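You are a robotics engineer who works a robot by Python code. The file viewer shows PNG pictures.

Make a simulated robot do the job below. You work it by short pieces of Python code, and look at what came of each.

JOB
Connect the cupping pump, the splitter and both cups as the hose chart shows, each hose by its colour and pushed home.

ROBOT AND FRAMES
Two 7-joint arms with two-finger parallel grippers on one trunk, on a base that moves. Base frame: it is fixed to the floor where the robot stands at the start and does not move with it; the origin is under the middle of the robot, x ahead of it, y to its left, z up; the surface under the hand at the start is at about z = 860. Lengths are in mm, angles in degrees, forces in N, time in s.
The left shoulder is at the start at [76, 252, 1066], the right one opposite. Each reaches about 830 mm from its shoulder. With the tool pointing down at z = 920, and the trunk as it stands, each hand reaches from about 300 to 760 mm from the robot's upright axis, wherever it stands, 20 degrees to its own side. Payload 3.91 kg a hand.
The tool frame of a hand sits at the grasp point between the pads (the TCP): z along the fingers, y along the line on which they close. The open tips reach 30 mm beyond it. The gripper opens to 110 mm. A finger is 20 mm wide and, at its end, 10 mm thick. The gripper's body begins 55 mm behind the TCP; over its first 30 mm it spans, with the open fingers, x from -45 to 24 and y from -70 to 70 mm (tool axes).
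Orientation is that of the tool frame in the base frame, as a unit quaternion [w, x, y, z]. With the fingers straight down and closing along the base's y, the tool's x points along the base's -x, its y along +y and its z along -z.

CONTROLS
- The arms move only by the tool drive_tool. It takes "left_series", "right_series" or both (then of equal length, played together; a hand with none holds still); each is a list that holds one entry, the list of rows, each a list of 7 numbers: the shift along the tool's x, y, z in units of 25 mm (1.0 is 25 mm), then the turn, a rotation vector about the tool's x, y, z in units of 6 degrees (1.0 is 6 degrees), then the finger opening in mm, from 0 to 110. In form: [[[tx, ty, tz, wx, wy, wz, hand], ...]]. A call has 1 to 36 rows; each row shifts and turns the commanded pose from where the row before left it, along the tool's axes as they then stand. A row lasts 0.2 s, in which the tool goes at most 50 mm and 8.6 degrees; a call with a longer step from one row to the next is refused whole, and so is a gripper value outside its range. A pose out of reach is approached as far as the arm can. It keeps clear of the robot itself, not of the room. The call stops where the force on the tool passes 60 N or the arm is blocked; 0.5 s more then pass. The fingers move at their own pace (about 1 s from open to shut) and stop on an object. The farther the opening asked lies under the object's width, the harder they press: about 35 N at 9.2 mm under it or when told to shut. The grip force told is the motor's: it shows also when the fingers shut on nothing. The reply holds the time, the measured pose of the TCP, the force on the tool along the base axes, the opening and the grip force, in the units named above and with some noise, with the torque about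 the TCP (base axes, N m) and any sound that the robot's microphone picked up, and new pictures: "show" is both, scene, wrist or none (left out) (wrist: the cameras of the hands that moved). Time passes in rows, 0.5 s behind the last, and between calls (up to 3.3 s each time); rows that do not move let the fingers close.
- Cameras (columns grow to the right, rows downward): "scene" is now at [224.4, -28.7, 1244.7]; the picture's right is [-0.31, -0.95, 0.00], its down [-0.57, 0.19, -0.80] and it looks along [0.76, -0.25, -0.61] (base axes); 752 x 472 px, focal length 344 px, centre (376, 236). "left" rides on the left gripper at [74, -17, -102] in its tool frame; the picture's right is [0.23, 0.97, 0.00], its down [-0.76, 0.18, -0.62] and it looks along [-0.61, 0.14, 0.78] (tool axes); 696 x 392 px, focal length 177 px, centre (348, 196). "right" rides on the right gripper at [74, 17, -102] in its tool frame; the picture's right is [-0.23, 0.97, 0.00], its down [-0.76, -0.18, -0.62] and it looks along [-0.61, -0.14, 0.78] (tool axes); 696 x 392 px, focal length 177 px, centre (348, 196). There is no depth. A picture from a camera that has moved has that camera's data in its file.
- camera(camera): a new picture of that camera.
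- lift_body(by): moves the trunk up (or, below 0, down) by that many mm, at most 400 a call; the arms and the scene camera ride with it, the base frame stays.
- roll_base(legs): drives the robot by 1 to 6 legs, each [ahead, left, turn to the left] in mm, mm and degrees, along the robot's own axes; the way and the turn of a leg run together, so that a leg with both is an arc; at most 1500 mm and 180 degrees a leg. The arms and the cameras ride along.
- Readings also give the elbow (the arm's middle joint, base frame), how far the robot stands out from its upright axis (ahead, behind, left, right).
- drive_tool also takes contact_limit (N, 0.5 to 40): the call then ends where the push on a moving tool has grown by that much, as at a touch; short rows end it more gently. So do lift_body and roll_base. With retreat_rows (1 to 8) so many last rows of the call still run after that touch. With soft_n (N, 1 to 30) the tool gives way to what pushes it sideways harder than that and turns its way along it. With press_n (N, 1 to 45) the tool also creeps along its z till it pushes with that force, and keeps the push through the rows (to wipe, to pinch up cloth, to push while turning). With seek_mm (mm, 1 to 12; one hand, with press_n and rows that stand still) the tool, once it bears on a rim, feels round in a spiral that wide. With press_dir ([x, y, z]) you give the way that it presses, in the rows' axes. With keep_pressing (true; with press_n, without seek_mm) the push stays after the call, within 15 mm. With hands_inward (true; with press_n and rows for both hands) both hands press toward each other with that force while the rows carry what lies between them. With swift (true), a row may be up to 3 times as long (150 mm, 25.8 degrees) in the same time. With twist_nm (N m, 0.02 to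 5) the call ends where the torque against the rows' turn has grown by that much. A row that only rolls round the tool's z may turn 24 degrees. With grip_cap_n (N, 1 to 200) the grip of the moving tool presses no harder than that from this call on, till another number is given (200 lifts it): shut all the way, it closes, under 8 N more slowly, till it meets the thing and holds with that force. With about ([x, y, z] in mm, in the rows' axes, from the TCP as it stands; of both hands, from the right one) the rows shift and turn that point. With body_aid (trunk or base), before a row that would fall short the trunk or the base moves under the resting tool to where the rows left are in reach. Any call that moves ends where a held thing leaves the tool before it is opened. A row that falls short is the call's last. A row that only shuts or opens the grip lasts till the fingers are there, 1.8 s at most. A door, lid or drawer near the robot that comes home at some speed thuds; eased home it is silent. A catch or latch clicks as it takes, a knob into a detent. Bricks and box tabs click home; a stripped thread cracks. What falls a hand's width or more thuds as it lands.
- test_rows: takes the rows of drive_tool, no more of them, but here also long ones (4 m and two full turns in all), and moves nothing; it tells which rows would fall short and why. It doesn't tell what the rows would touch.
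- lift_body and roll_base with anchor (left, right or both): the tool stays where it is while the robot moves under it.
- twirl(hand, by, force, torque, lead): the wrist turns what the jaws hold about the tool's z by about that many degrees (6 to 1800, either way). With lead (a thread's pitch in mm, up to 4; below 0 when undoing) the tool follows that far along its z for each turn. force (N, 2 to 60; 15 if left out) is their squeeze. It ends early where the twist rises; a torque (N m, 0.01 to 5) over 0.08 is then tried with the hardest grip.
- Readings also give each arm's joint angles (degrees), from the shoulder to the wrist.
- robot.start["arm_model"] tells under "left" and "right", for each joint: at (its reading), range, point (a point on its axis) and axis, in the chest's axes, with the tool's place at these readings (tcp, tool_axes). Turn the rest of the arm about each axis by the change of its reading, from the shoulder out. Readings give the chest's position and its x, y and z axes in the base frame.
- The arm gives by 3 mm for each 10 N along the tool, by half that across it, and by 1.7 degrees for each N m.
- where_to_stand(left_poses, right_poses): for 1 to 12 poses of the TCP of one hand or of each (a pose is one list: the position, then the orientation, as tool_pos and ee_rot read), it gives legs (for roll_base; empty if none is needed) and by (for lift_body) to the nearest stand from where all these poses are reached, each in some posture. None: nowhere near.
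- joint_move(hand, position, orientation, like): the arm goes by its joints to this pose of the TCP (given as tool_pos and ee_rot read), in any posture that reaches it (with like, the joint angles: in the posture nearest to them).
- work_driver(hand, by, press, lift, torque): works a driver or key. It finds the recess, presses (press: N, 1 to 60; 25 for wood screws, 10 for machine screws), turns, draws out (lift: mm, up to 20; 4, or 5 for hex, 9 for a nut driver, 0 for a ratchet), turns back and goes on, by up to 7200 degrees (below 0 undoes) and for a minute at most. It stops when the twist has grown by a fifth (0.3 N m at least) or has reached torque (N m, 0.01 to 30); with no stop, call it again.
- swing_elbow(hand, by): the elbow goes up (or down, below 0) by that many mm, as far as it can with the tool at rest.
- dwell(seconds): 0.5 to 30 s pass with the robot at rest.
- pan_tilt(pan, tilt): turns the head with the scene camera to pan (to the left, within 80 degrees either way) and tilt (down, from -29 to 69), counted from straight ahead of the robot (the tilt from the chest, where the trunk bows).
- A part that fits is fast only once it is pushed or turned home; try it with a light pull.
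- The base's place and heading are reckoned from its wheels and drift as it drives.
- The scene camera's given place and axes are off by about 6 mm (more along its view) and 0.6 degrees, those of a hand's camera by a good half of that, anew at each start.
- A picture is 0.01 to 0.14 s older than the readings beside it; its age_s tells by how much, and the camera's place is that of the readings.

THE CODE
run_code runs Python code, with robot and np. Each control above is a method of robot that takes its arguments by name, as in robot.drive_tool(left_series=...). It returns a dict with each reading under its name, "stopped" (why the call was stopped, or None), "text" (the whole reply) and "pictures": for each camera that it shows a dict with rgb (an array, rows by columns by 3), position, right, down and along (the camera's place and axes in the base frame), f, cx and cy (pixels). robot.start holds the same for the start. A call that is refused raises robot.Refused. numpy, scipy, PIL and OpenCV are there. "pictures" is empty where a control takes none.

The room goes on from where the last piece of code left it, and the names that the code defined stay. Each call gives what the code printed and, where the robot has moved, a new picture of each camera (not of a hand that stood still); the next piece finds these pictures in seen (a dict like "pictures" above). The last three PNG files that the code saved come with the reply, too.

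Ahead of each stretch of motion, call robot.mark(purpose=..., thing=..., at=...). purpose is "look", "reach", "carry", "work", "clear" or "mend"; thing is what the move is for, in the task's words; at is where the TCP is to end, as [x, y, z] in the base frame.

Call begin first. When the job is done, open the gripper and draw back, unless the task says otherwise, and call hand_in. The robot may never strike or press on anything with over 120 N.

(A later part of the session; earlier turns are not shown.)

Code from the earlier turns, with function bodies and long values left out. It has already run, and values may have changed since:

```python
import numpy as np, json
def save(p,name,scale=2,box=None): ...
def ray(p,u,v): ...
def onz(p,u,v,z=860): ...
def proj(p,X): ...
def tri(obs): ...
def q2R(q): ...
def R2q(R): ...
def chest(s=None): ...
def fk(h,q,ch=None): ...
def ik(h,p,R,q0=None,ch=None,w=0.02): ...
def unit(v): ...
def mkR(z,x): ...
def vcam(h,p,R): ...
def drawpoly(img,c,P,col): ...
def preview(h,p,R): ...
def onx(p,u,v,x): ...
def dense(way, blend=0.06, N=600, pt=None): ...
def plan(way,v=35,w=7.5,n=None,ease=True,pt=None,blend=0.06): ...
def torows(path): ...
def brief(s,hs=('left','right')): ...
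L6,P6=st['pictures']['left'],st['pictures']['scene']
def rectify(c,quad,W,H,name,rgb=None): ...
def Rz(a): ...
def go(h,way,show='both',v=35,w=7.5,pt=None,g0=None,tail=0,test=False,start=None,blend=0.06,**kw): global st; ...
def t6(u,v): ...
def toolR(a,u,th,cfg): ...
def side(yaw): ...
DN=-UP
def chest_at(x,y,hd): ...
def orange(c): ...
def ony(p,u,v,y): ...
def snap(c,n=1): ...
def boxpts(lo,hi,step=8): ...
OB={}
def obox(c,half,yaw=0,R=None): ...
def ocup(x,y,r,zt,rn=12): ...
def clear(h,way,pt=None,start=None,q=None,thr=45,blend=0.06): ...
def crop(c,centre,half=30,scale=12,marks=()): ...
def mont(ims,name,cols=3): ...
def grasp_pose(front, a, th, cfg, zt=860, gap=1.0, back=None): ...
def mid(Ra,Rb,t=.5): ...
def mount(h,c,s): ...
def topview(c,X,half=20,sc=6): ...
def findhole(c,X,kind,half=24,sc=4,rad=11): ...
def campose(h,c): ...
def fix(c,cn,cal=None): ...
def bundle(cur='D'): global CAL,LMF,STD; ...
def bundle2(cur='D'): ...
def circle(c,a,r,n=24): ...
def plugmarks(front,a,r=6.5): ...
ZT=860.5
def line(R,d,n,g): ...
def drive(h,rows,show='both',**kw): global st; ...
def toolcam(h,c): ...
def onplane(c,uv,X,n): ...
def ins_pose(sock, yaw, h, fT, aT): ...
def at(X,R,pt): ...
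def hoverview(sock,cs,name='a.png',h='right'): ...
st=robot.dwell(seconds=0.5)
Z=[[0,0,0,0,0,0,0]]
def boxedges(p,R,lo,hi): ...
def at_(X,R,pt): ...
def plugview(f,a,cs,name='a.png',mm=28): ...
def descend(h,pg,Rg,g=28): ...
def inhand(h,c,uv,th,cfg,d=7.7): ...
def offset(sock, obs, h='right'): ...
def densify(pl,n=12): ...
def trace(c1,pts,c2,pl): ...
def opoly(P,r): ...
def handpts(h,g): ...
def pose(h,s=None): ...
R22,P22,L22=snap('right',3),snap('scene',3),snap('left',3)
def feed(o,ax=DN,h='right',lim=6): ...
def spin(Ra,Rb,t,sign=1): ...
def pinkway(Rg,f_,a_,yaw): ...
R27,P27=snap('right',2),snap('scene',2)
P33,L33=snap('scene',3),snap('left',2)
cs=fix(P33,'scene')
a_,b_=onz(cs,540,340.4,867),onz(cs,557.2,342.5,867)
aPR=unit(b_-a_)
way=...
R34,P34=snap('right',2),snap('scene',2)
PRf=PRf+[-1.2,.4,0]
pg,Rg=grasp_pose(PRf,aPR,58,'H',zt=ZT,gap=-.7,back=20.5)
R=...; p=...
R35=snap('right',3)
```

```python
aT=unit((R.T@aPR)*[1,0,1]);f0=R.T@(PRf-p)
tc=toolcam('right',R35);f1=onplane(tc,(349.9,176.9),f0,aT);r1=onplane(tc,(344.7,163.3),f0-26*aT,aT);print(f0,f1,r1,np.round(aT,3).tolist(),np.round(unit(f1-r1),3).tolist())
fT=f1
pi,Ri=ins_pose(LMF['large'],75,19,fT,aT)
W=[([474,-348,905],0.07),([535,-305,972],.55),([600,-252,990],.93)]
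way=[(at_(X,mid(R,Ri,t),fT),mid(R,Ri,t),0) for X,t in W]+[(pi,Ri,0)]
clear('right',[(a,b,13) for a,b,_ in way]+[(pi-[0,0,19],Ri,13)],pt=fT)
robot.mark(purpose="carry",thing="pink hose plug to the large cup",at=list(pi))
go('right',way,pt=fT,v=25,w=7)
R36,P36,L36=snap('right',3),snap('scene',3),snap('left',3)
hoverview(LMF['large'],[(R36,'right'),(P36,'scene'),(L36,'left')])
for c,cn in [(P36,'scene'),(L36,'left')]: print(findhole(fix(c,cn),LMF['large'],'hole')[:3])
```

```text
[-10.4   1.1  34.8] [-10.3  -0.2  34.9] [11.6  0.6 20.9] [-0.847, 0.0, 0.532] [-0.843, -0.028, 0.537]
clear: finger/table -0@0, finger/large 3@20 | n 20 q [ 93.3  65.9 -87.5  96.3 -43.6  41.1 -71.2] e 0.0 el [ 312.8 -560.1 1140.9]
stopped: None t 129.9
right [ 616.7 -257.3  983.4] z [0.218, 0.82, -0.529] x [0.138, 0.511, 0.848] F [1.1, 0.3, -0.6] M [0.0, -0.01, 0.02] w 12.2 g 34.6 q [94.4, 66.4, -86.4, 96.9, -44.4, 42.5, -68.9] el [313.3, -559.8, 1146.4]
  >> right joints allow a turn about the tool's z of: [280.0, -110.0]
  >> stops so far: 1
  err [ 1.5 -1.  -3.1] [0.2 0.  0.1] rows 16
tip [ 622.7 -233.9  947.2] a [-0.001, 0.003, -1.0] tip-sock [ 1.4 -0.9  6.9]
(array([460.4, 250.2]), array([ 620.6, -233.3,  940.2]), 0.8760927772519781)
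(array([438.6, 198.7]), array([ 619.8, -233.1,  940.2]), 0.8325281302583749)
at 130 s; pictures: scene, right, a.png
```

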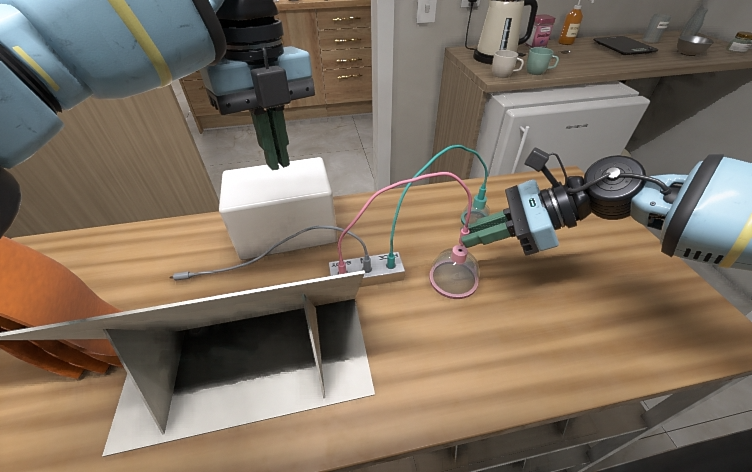

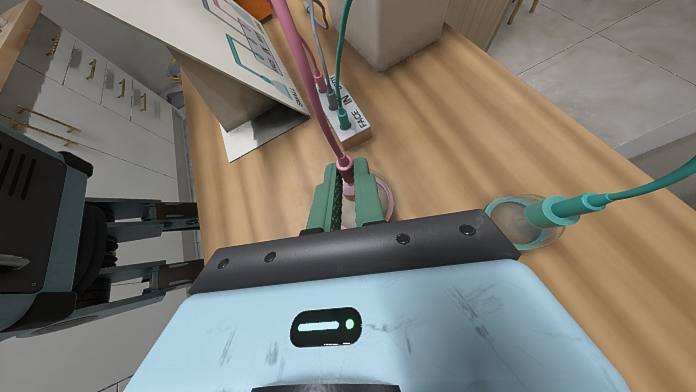

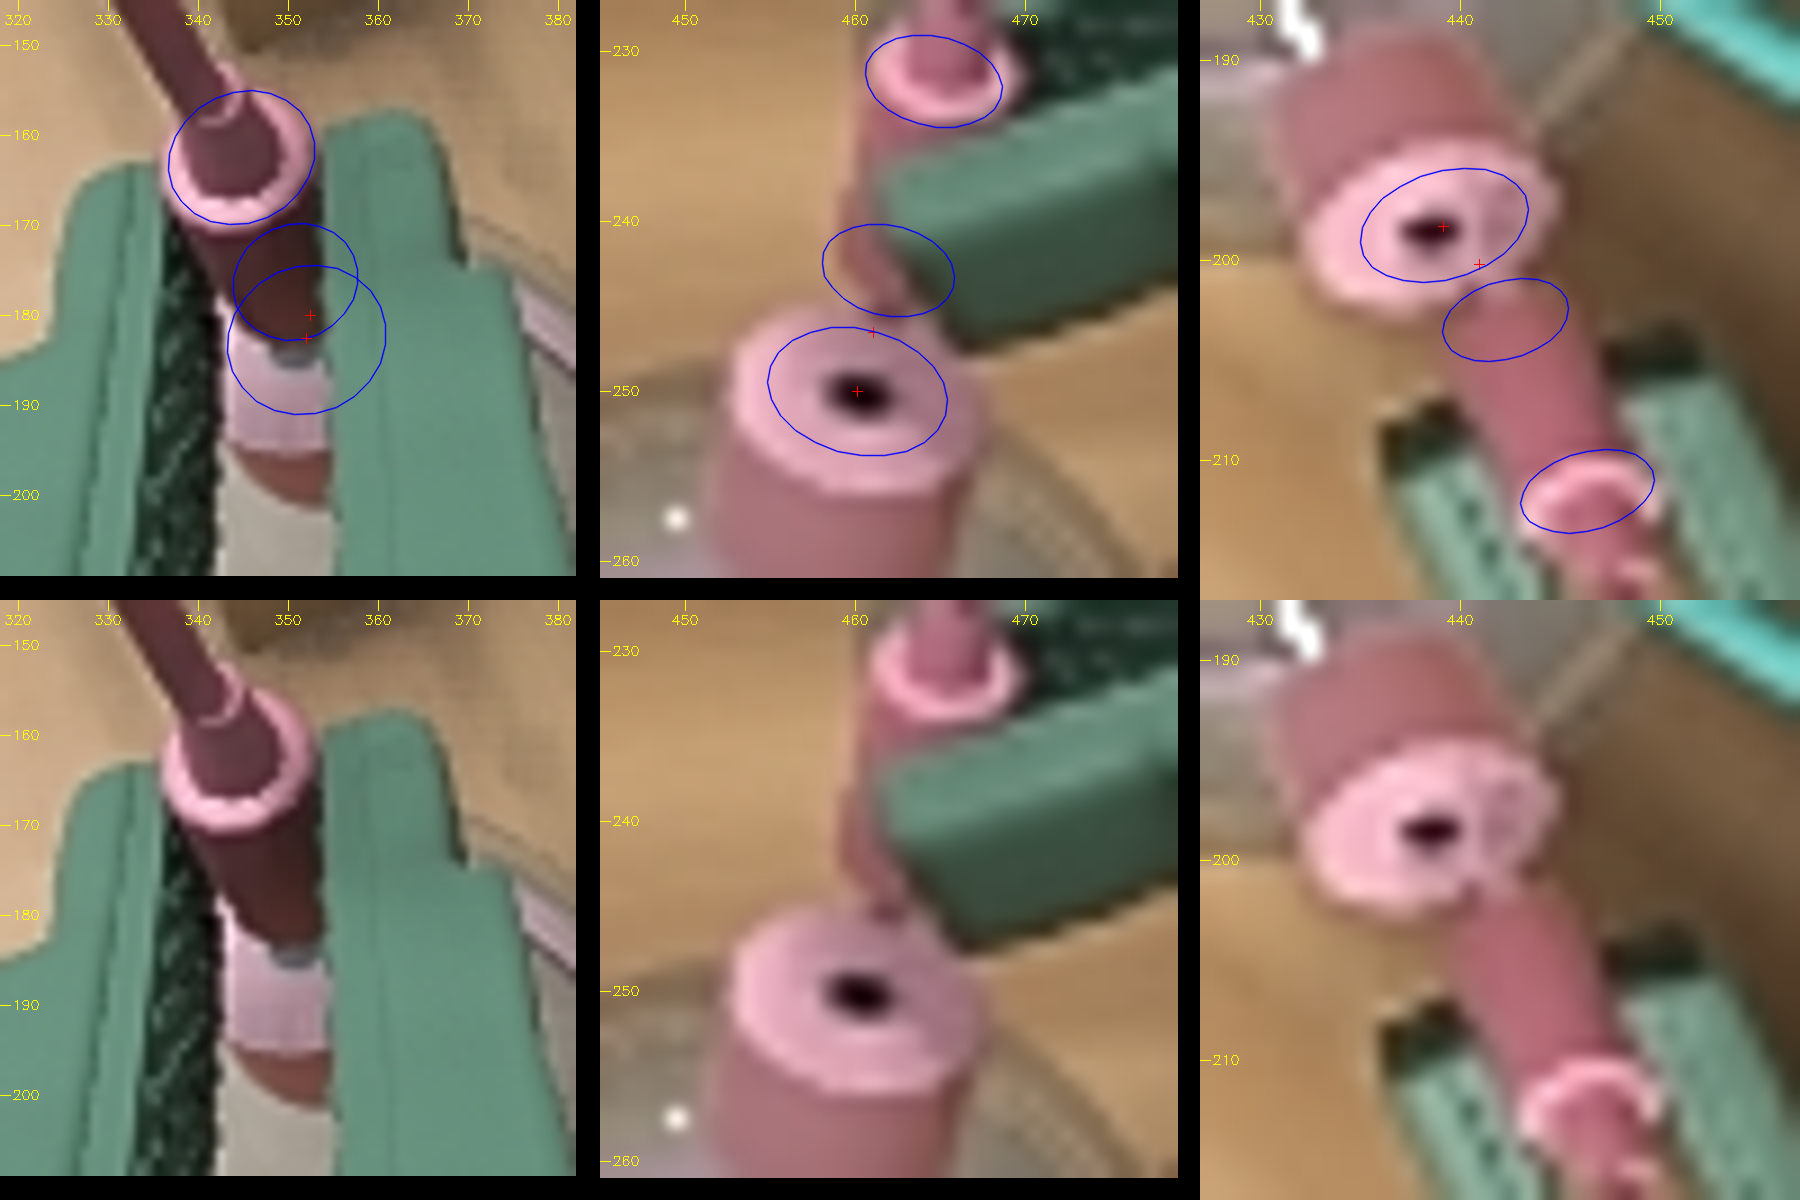

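```python
o=offset(LMF['large'],[(P36,'scene',(460.3,250.2),6.7,(461.9,244.9)),(P36,'scene',(460.3,250.2),-26,(465.3,231.3)),(L36,'left',(438.5,198.6),-26,(446.6,212.2)),(R36,'right',(351,183),0,(350.2,176.9))])
p,R=pose('right')
robot.mark(purpose="work",thing="pink hose plug into the large cup",at=list(p-o+9*DN))
dep=feed(o,lim=5)
if dep>3:
    p,R=drive('right',Z*6,press_n=19,press_dir=[float(x) for x in R.T@DN])
P37,L37,R37=snap('scene',3),snap('left',3),snap('right',3)
hoverview(LMF['large'],[(R37,'right'),(P37,'scene'),(L37,'left')])
```

```text
delta [ 0.5 -1.   1.1] tip-sock [ 1.9 -1.9  8. ]
stopped: stopped in row 12 (right hand): the force on the tool changed by as much as was asked; the commanded pose now lies on the row's line, as far along as the tool got t 132.8
right [ 614.3 -255.9  970.4] z [0.223, 0.821, -0.526] x [0.134, 0.509, 0.85] F [-0.2, -0.5, 0.4] M [0.02, -0.04, 0.0] w 12.2 g 34.8 q [92.3, 66.2, -86.1, 96.9, -44.2, 41.0, -70.6] el [312.8, -561.2, 1140.7]
  >> right joints allow a turn about the tool's z of: [280.0, -110.0]
  >> stops so far: 1
  >> stopped in row 12 (right hand): the force on the tool changed by as much as was asked; the commanded pose now lies on the row's line, as far along as the tool got
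  true [ 614.3 -255.9  970.4]
  depth 5.0
stopped: None t 134.2
right [ 614.3 -256.5  965. ] z [0.227, 0.827, -0.515] x [0.131, 0.498, 0.857] F [-3.3, -3.2, 18.9] M [0.34, -0.03, 0.05] w 12.2 g 35.2 q [90.6, 65.7, -85.2, 95.9, -42.9, 40.8, -72.6] el [311.8, -559.3, 1133.7]
  >> right joints allow a turn about the tool's z of: [280.0, -110.0]
  >> heard: snap
  >> stops so far: 1
  true [ 614.3 -256.5  965. ]
tip [ 620.8 -232.6  929.1] a [0.01, 0.018, -1.0] tip-sock [ -0.4   0.4 -11.1]
at 134 s; pictures: scene, right, a.png
```

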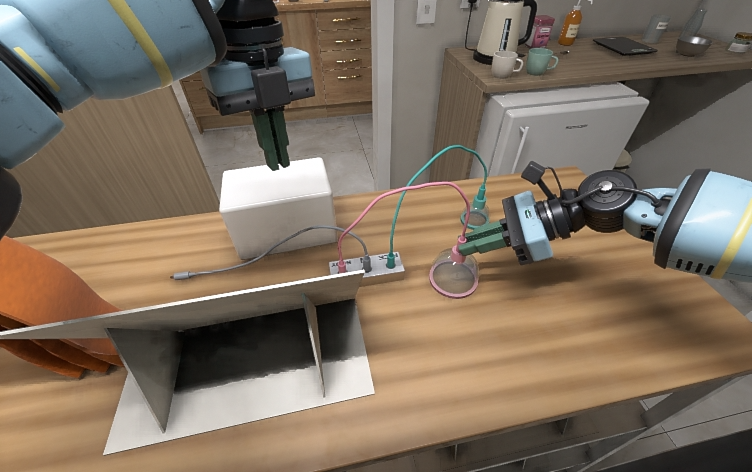

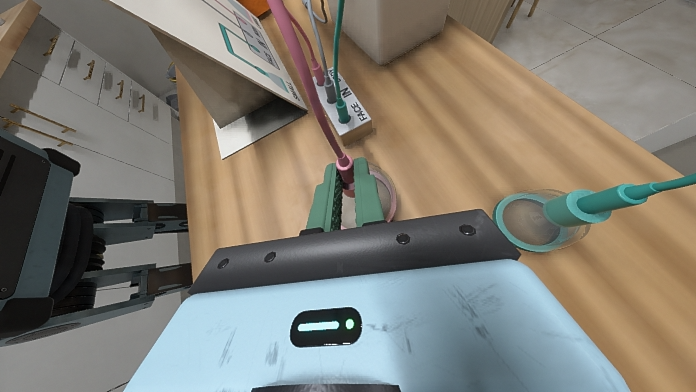

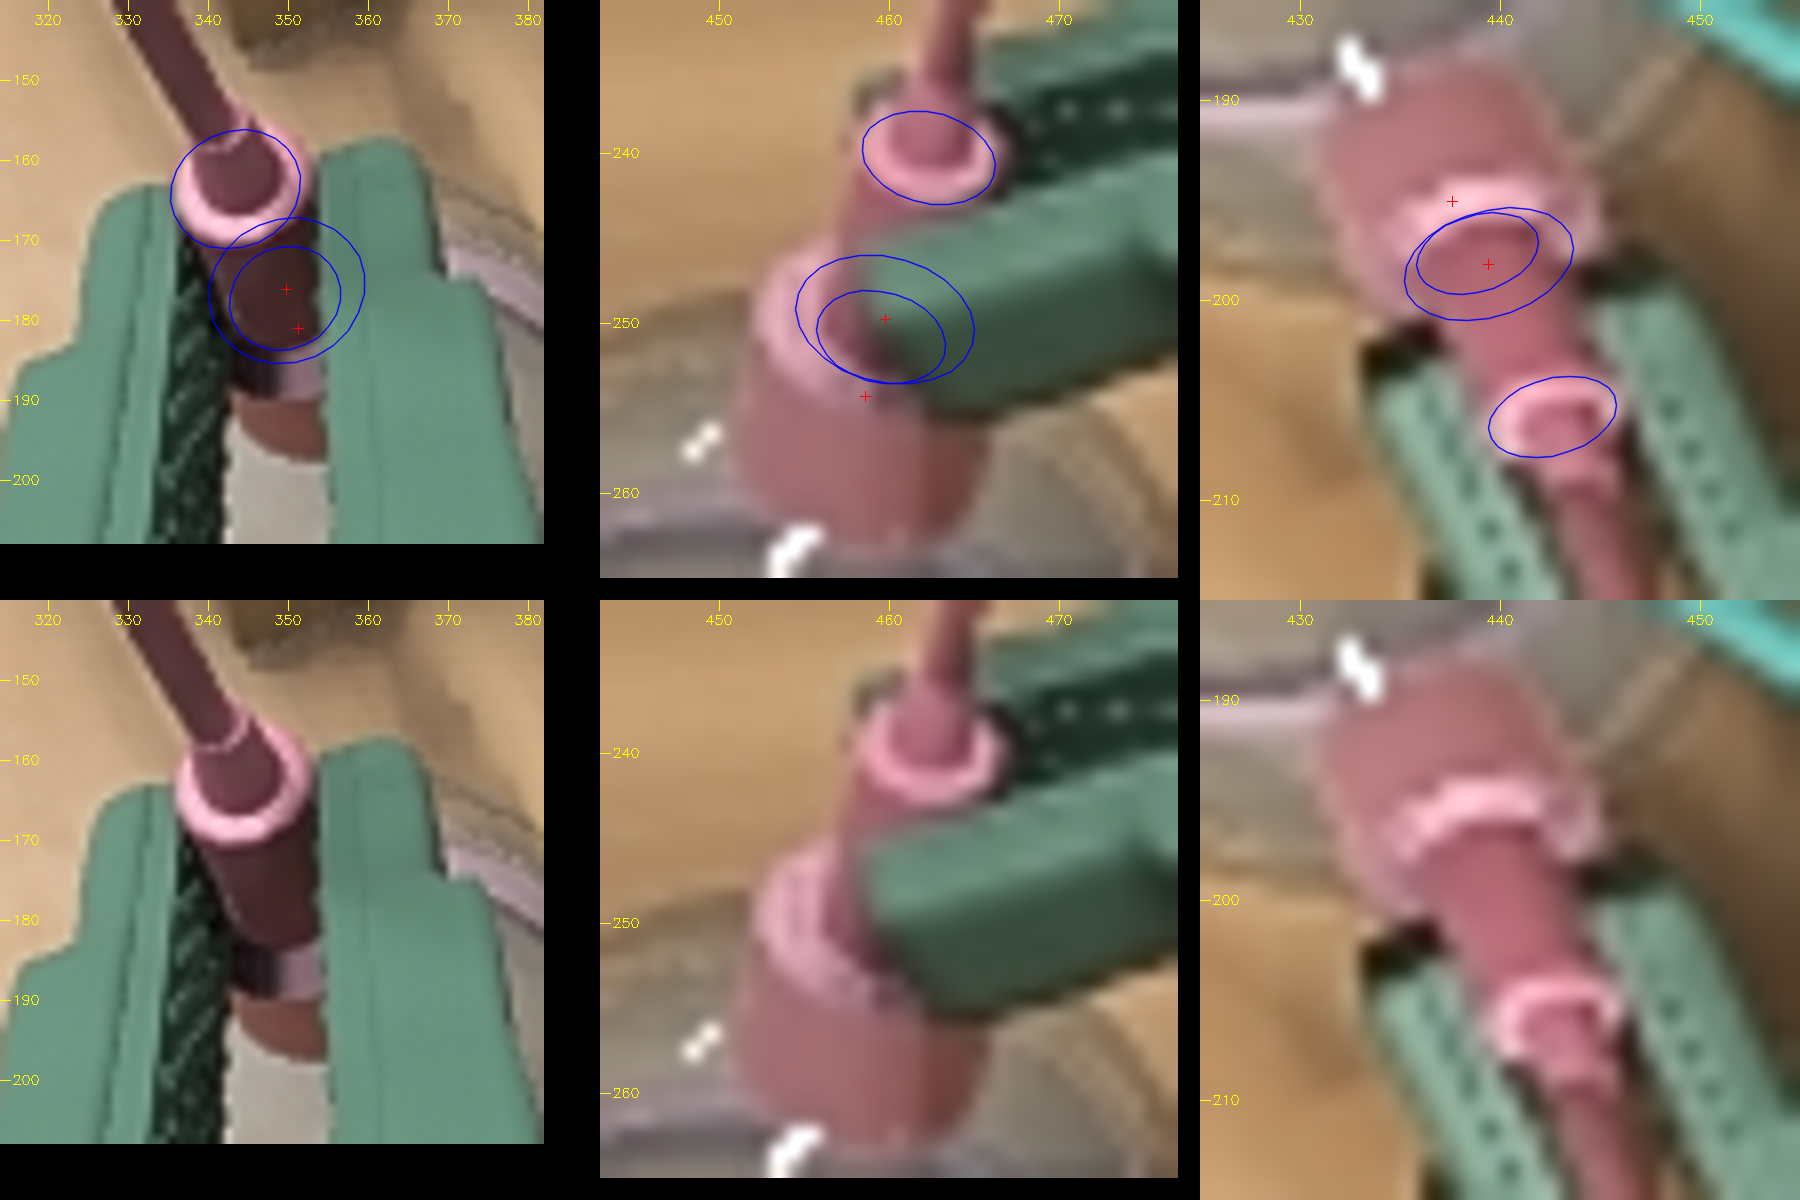

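```python
zhome=p[2]
p,R=drive('right',line(R,[0,0,14.5],4,0)+Z*3,show='none');print('risen',p[2]-zhome)
P38,L38,R38=snap('scene',3),snap('left',3),snap('right',3)
mont([crop(R37,(365,195),37,8),crop(P37,(456,268),37,8),crop(L37,(432,186),30,10),crop(R38,(365,195),37,8),crop(P38,(456,268),37,8),crop(L38,(432,186),30,10)],'a.png')
```

```text
stopped: None t 135.6
right [ 614.  -253.6  968.7] z [0.219, 0.818, -0.531] x [0.139, 0.513, 0.847] F [-0.2, 0.4, -2.2] M [-0.11, 0.01, 0.0] w 12.2 g 35.3 q [92.1, 66.0, -85.8, 97.1, -45.0, 41.1, -69.6] el [312.6, -559.1, 1140.9]
  >> right joints allow a turn about the tool's z of: [280.0, -110.0]
  >> stops so far: 1
  true [ 614.  -253.6  968.7]
risen 3.684531802607239
at 136 s; pictures: scene, right, a.png
```

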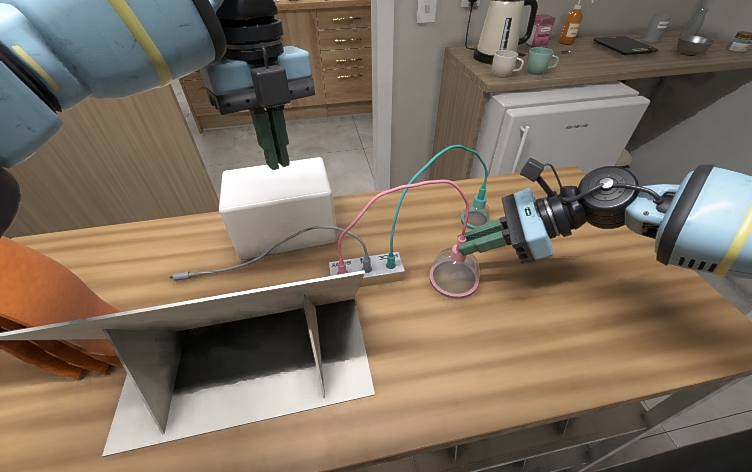

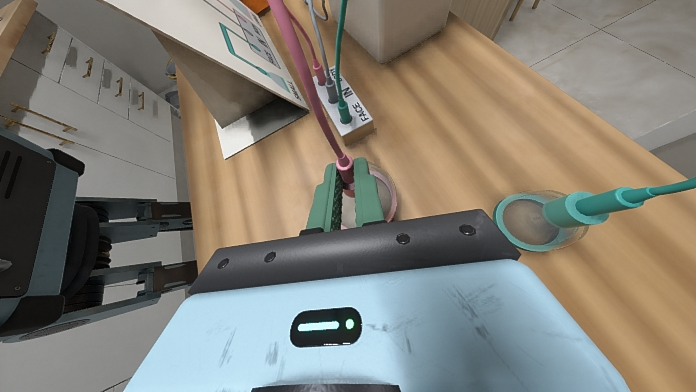

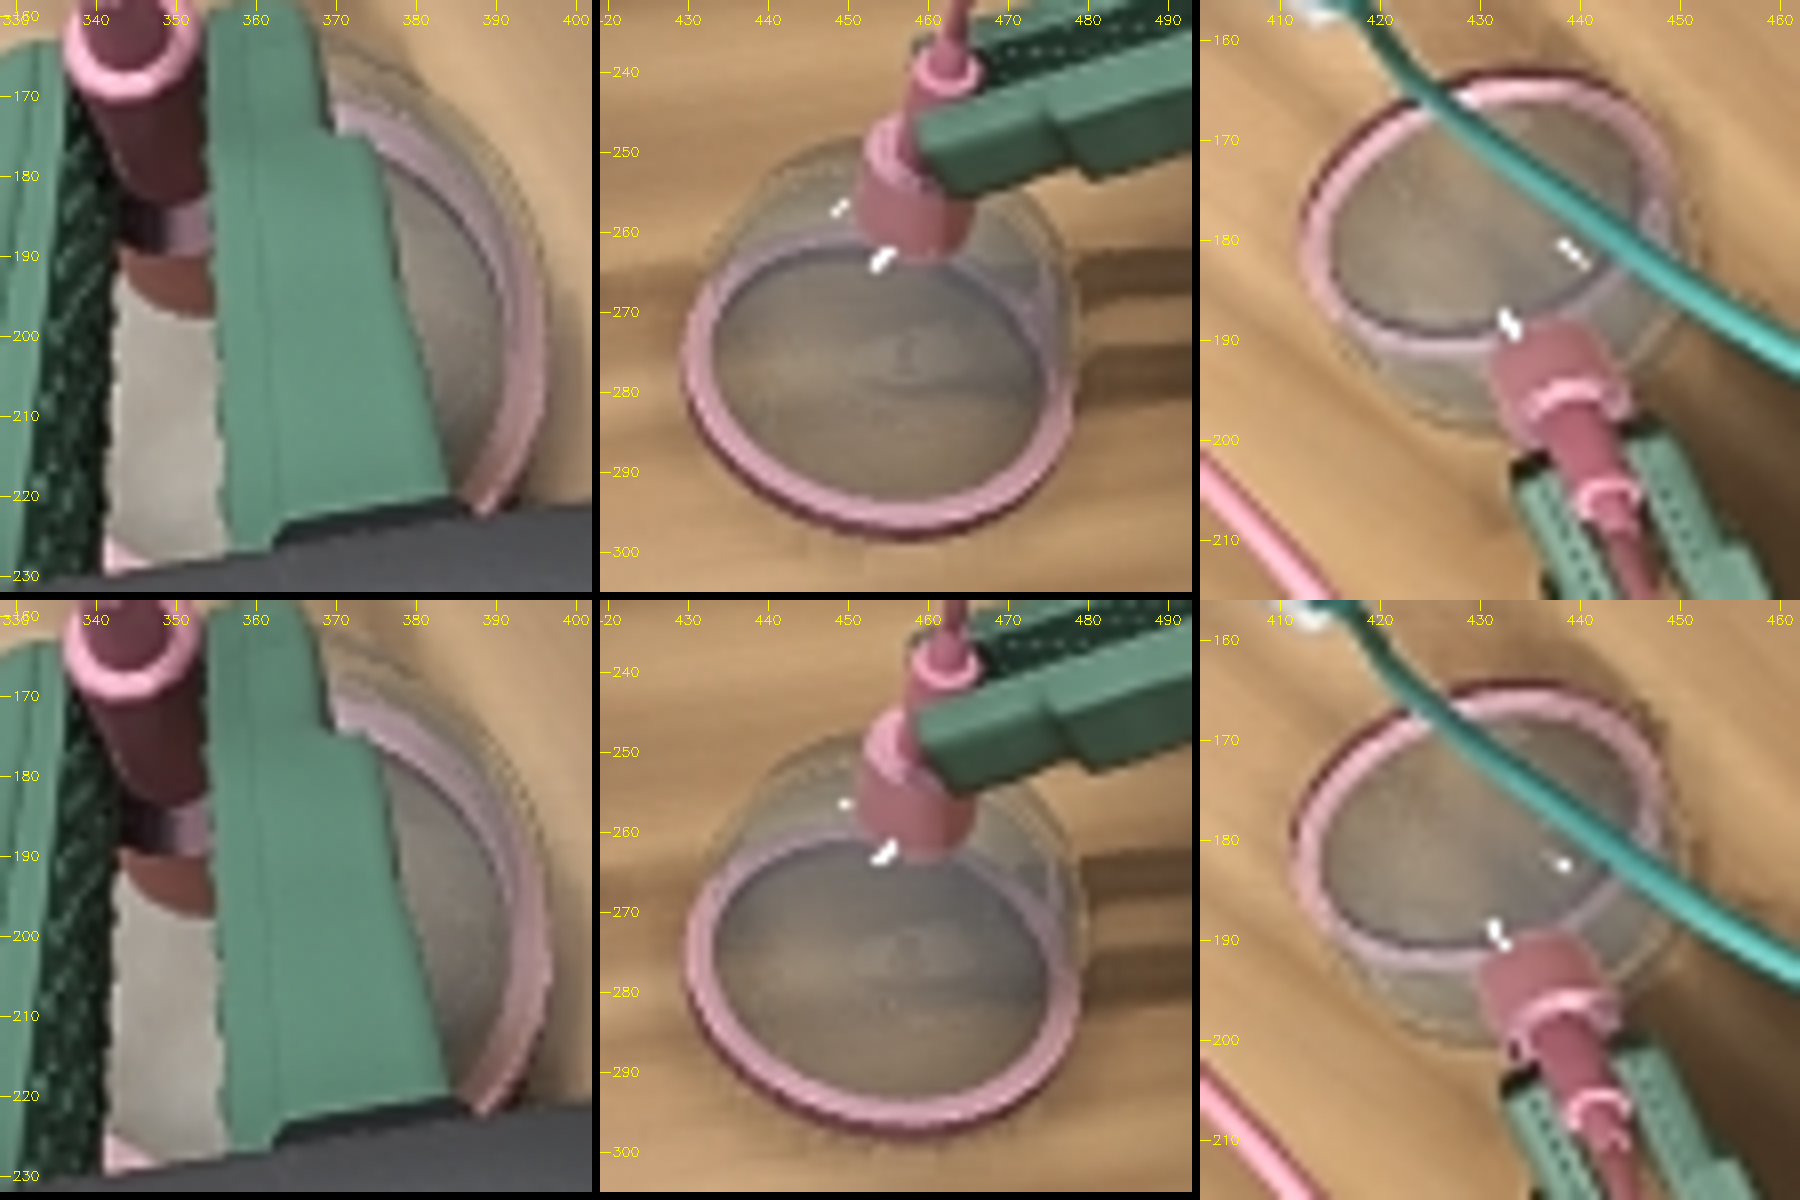

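```python
robot.mark(purpose="clear",thing="pink hose plug in the large cup",at=list(p-[0,0,3]))
p,R=drive('right',line(R,[0,0,-3.2],2,0)+Z+[[0,0,0,0,0,0,26]],show='none')
P39=snap('scene',3);cs=fix(P39,'scene')
mont([crop(cs,(185,275),25,12),crop(cs,(280,210),75,4),crop(R27,(255,45),50,6)],'a.png')
print('GL',onz(cs,188,275,867),onz(cs,173.5,276.5,867))
print('pump base',onz(cs,238,258,ZT),onz(cs,338,241,ZT))
cr=fix(R27,'right');print('bucket',onz(cr,275,63,0),'dustpan',onz(cr,247,66,0),onz(cr,261,63,0))
cr=fix(R22,'right');print('door foot',onz(cr,395,55,0),onz(cr,330,22,0),'jamb',onz(cr,503,112,0),'counter foot',onz(cr,520,168,0))
save(R22,'b.png',4,(230,0,696,260))
```

```text
stopped: None t 136.7
right [ 614.9 -254.5  965.6] z [0.219, 0.819, -0.53] x [0.138, 0.511, 0.848] F [-0.4, -0.4, 0.1] M [0.0, 0.01, -0.03] w 26.3 g 0.0 q [91.6, 65.7, -85.7, 96.5, -44.7, 41.1, -70.2] el [315.0, -562.1, 1135.5]
  >> right joints allow a turn about the tool's z of: [280.0, -110.0]
  >> stops so far: 1
  true [ 614.9 -254.5  965.6]
GL [698.9 263.9 867. ] [699.1 290.4 867. ]
pump base [736.1 178.7 860.5] [754.9 -23.6 860.5]
bucket [-398.6 1732.     0. ] dustpan [-733.5 1808.3    0. ] [-565.8 1794.3    0. ]
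door foot [1819.   620.2    0. ] [1755.3 1422.7    0. ] jamb [1876.9 -283.2    0. ] counter foot [1630.8 -584.9    0. ]
at 137 s; pictures: scene, right, a.png, b.png
```

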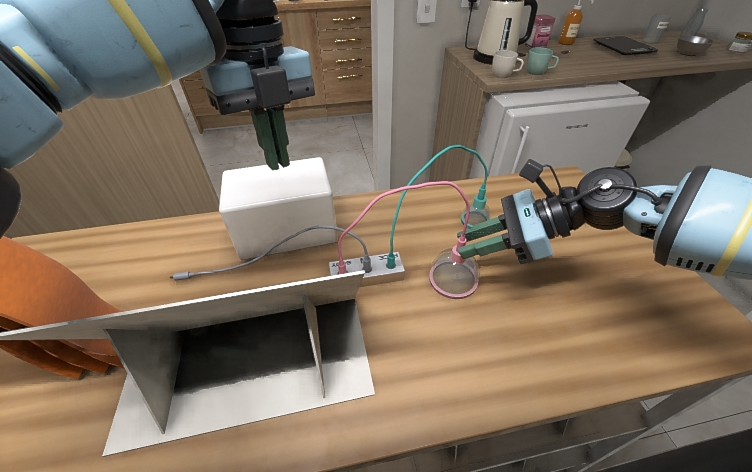

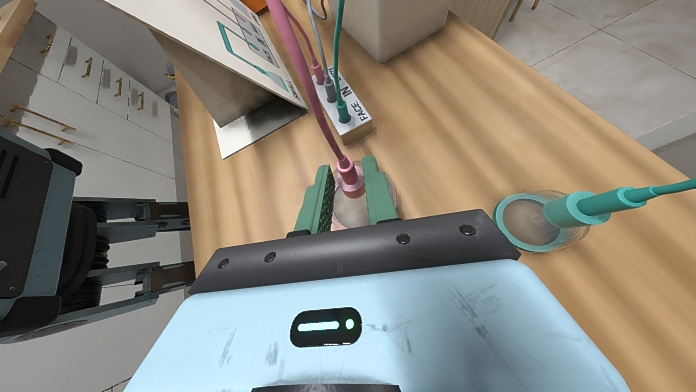

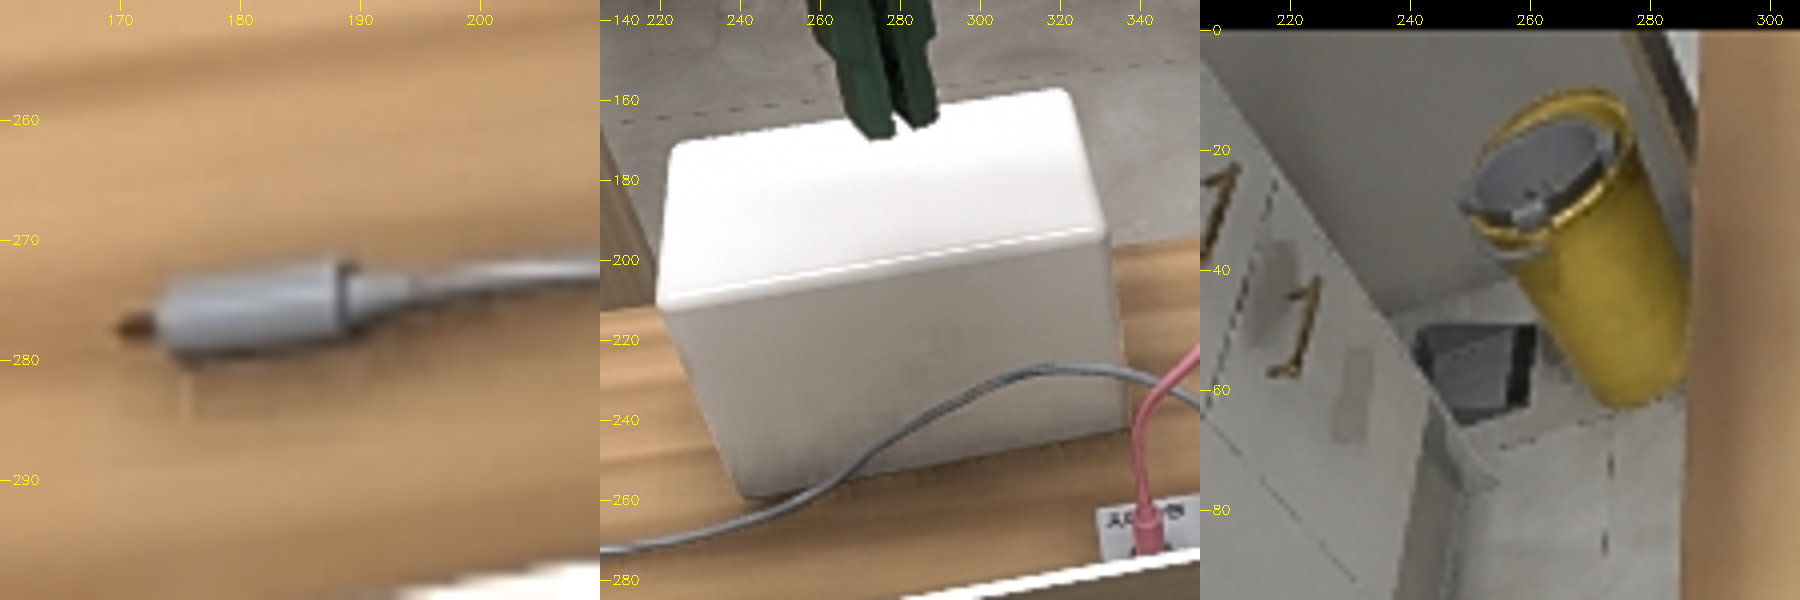

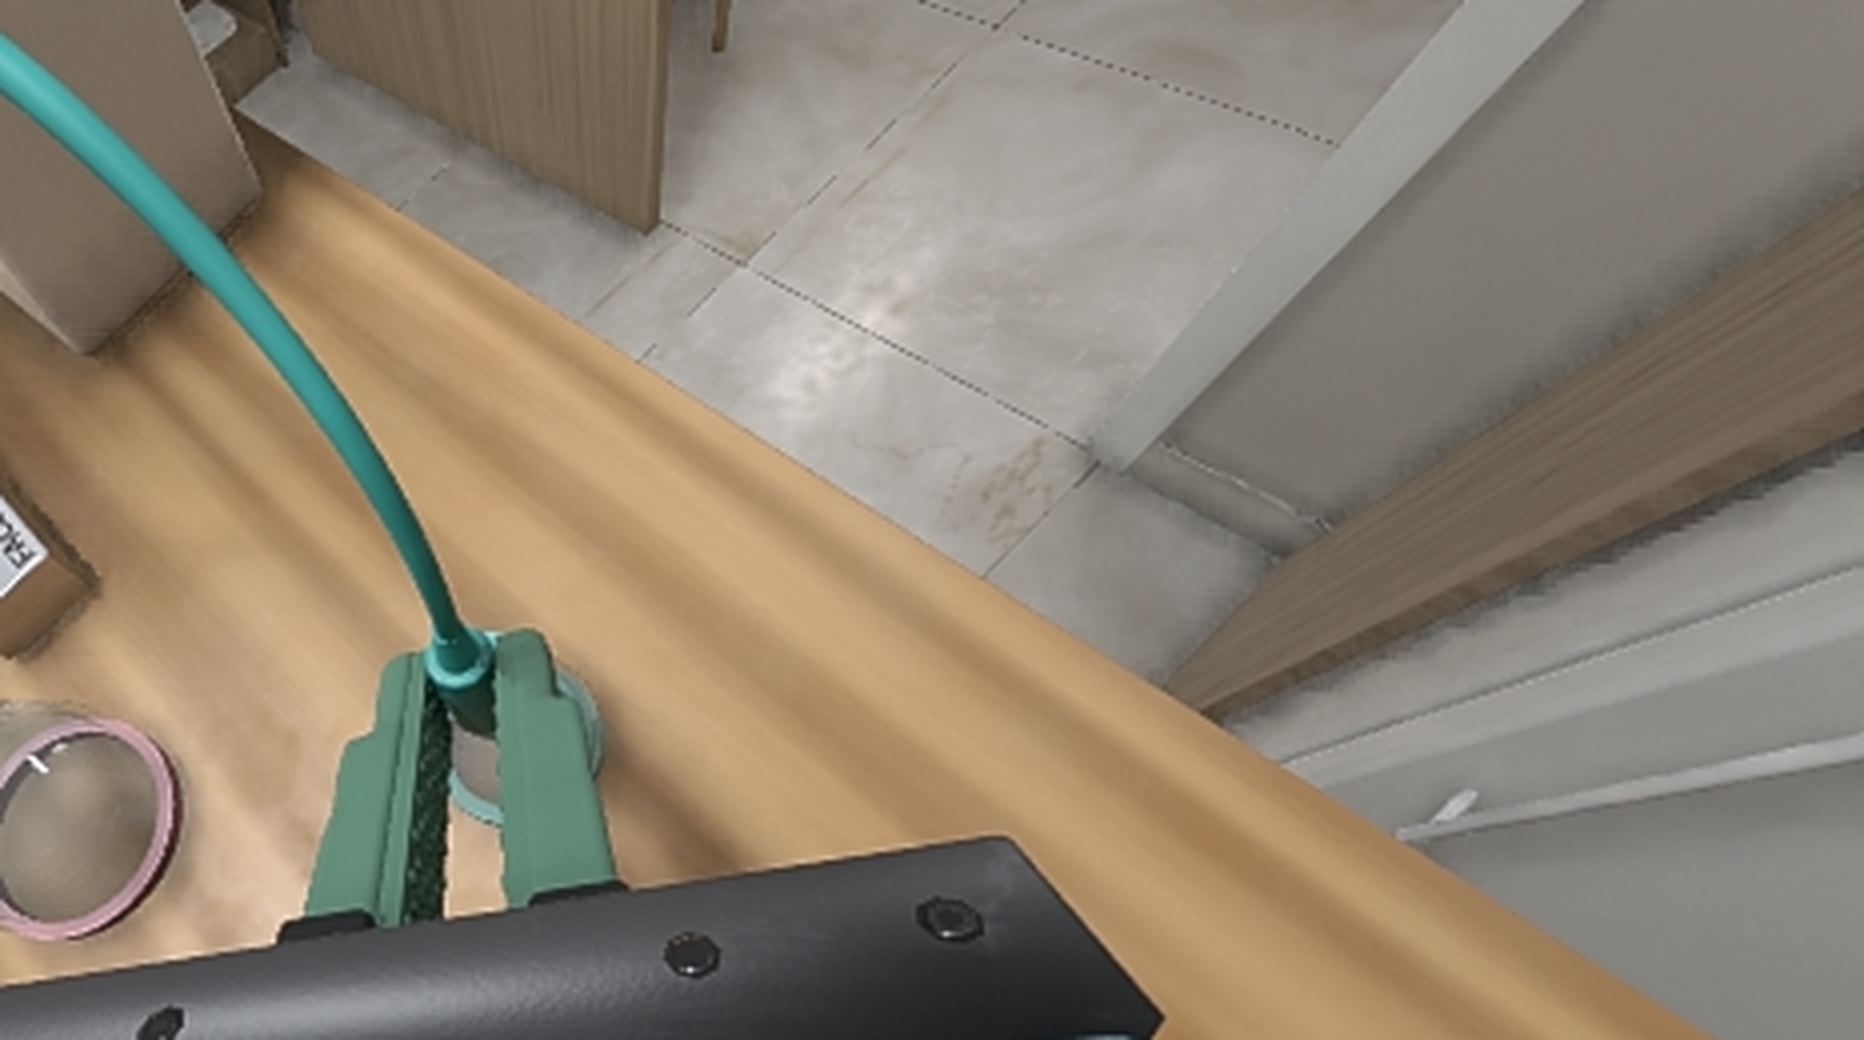

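```python
def rob(s=None):
    x,y,h=(s or st)['robot x, y, heading'];return np.array([x,y,0.]),Rz(h)
def go2(wl,wr,v=32,w=7.5,test=False,**kw):
    global st
    WL=[(*pose('left'),wl[0][2])]+wl;WR=[(*pose('right'),wr[0][2])]+wr
    n=max(len(plan(WL,v=v,w=w)),len(plan(WR,v=v,w=w)))-1
    a,b=torows(plan(WL,v=v,w=w,n=n)),torows(plan(WR,v=v,w=w,n=n))
    t=robot.test_rows(left_series=[a],right_series=[b])['text']
    if test or 'every row is in reach' not in t: print(n,t);return
    st=robot.drive_tool(left_series=[a],right_series=[b],show='both',**kw);brief(st);print(st['stands out'])
O,Q=rob()
pl,Rl=pose('left');p,R=pose('right')
Rl2=Q@mkR([0.22,-0.12,-1],[0.75,0.65,0]);Rr2=Q@mkR([0.15,0.15,-1],[-0.2,1,0])
wl=[(np.array([500,130,1162]),mid(Rl,Rl2,.6),4),(O+Q@[360,205,1150],Rl2,4)]
wr=[(p+side(75)*40+[0,0,20],R,26),(np.array([540,-290,1030]),mid(R,Rr2,.45),26),(O+Q@[370,-215,1090],Rr2,26)]
pink=np.array([LMF['body'],[640,-35,960],[610,-70,1030],[600,-140,1070],[615,-210,1050],[621,-233,990],LMF['large']]);OB['pink']=opoly(pink,2.5)
clear('left',wl);clear('right',wr);go2(wl,wr,test=True)
```

```text
clear: finger/chart 33@16 | n 19 q [124.6  56.7 -73.6 133.5 104.1 -95.6 -59.2] e 0.0 el [ 281.5  497.2 1246. ]
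clear: finger/large 1@0, finger/pink 10@0 | n 17 q [122.5  60.6 -84.4 133.8 -80.9  86.8 -27.8] e 0.0 el [ 341.8 -542.8 1229.4]
11 every row is in reach
at 137 s; pictures: scene
```

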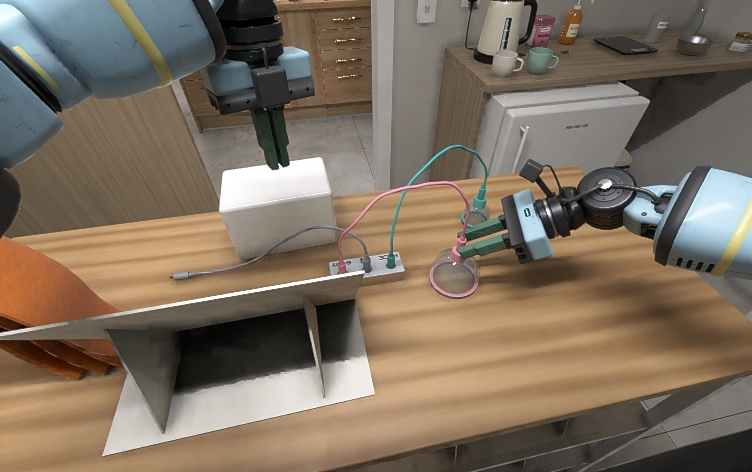

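```python
c6=fix(L6,'left')
for uv in ((140,42),(60,54),(0,48)): print(uv,[onx(c6,*uv,x) for x in (440,500,560)])
q=np.array(st['left_joint angles'])
for pp,RR,_ in plan([(pl,Rl,4)]+wl,v=45,w=20,ease=False):
    q,e,ea=ik('left',pp,RR,q);J=fk('left',q)[2];print(J[3],J[4],J[5])
```

```text
(140, 42) [array([440. , 413.4, 828.8]), array([500. , 343.1, 920.1]), array([ 560. ,  272.8, 1011.5])]
(60, 54) [array([440. , 398. , 966.1]), array([ 500. ,  331. , 1027.6]), array([ 560. ,  264.1, 1089.2])]
(0, 48) [array([ 440. ,  410.5, 1007.5]), array([ 500. ,  340.8, 1060.1]), array([ 560. ,  271.1, 1112.6])]
[ 426.6  220.9 1267.1] [ 516.6  178.3 1292.5] [ 665.8   40.3 1340.8]
[ 421.   284.2 1265.1] [ 501.5  226.7 1292.9] [ 623.6   65.  1343.8]
[ 408.4  331.4 1263.4] [ 480.6  264.7 1293.4] [ 581.1   89.4 1346.3]
[ 391.5  370.7 1262.2] [ 456.2  297.5 1294.3] [ 538.5  113.4 1348.5]
[ 371.2  405.3 1261.2] [ 429.1  327.4 1295. ] [ 495.9  137.2 1349.9]
[ 346.5  438.2 1257.6] [ 399.1  357.1 1292.6] [ 454.5  163.1 1346.7]
[ 316.8  469.2 1252.3] [ 365.8  386.2 1288. ] [ 414.1  189.9 1340.8]
[ 281.4  497.3 1246.1] [ 328.4  413.5 1282.8] [ 373.7  216.2 1334.3]
at 137 s; pictures: none, as the robot has not moved
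```

```python
robot.mark(purpose="clear",thing="pink hose plug in the large cup",at=list(wr[-1][0]))
go('right',wr,v=32,show='none')
robot.mark(purpose="reach",thing="grey hose's other plug, round the table to the pump's front",at=[699,265,892])
st=robot.roll_base(legs=[[-150,25,0]]);brief(st);print(st['robot x, y, heading'])
O,Q=rob();pl,Rl=pose('left')
Rl2=Q@mkR([0.22,-0.12,-1],[0.75,0.65,0])
go('left',[(O+Q@[360,205,1152],Rl2,4)],v=35,show='none')
st=robot.pan_tilt(pan=62,tilt=35);print(st['stands out'])
P40=st['pictures']['scene'];save(P40,'a.png',2)
```

```text
stopped: None t 139.4
right [ 456.4 -222.2 1093.6] z [0.138, 0.158, -0.978] x [-0.288, 0.951, 0.112] F [-0.5, 0.6, -0.3] M [0.02, 0.0, -0.01] w 26.3 g 0.1 q [122.8, 60.8, -84.0, 133.8, -80.6, 87.1, -28.0] el [340.8, -543.0, 1231.6]
  >> right joints allow a turn about the tool's z of: [200.0, -140.0]
  >> stops so far: 1
  err [ 0.  -1.2  3.6] [-0.  -0.2  0.2] rows 11
stopped: None t 141.3
left [ 499.4   55.2 1151.3] z [-0.098, -0.0, -0.995] x [0.886, 0.455, -0.087] F [-0.1, -1.0, 0.4] M [0.06, 0.0, -0.01] w 3.7 g 0.0 q [123.9, 0.9, -84.2, 46.3, 99.4, -107.3, -109.4] el [276.4, 235.8, 1265.7]
right [ 308.5 -208.1 1094.4] z [0.137, 0.157, -0.978] x [-0.291, 0.95, 0.112] F [0.8, 0.1, 0.9] M [-0.01, 0.02, 0.0] w 26.3 g 0.0 q [122.7, 60.9, -84.0, 133.8, -80.5, 87.1, -28.1] el [191.1, -530.4, 1231.5]
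  >> stops so far: 1
[-77.6, -18.1, 4.4]
stopped: None t 143.8
left [ 264.   212.9 1150.1] z [0.222, -0.1, -0.97] x [0.685, 0.724, 0.082] F [0.2, 0.5, 0.0] M [-0.02, -0.02, 0.0] w 3.7 g 0.0 q [123.8, 56.8, -72.7, 133.8, 104.0, -96.0, -58.9] el [131.3, 514.8, 1244.7]
  >> left joints allow a turn about the tool's z of: [110.0, -230.0]
  >> stops so far: 1
  err [-1.6 -1.  -1.9] [-0.1  0.   0.2] rows 10
[421.0, 280.0, 584.0, 593.0]
at 146 s; pictures: scene, right, left, a.png
```

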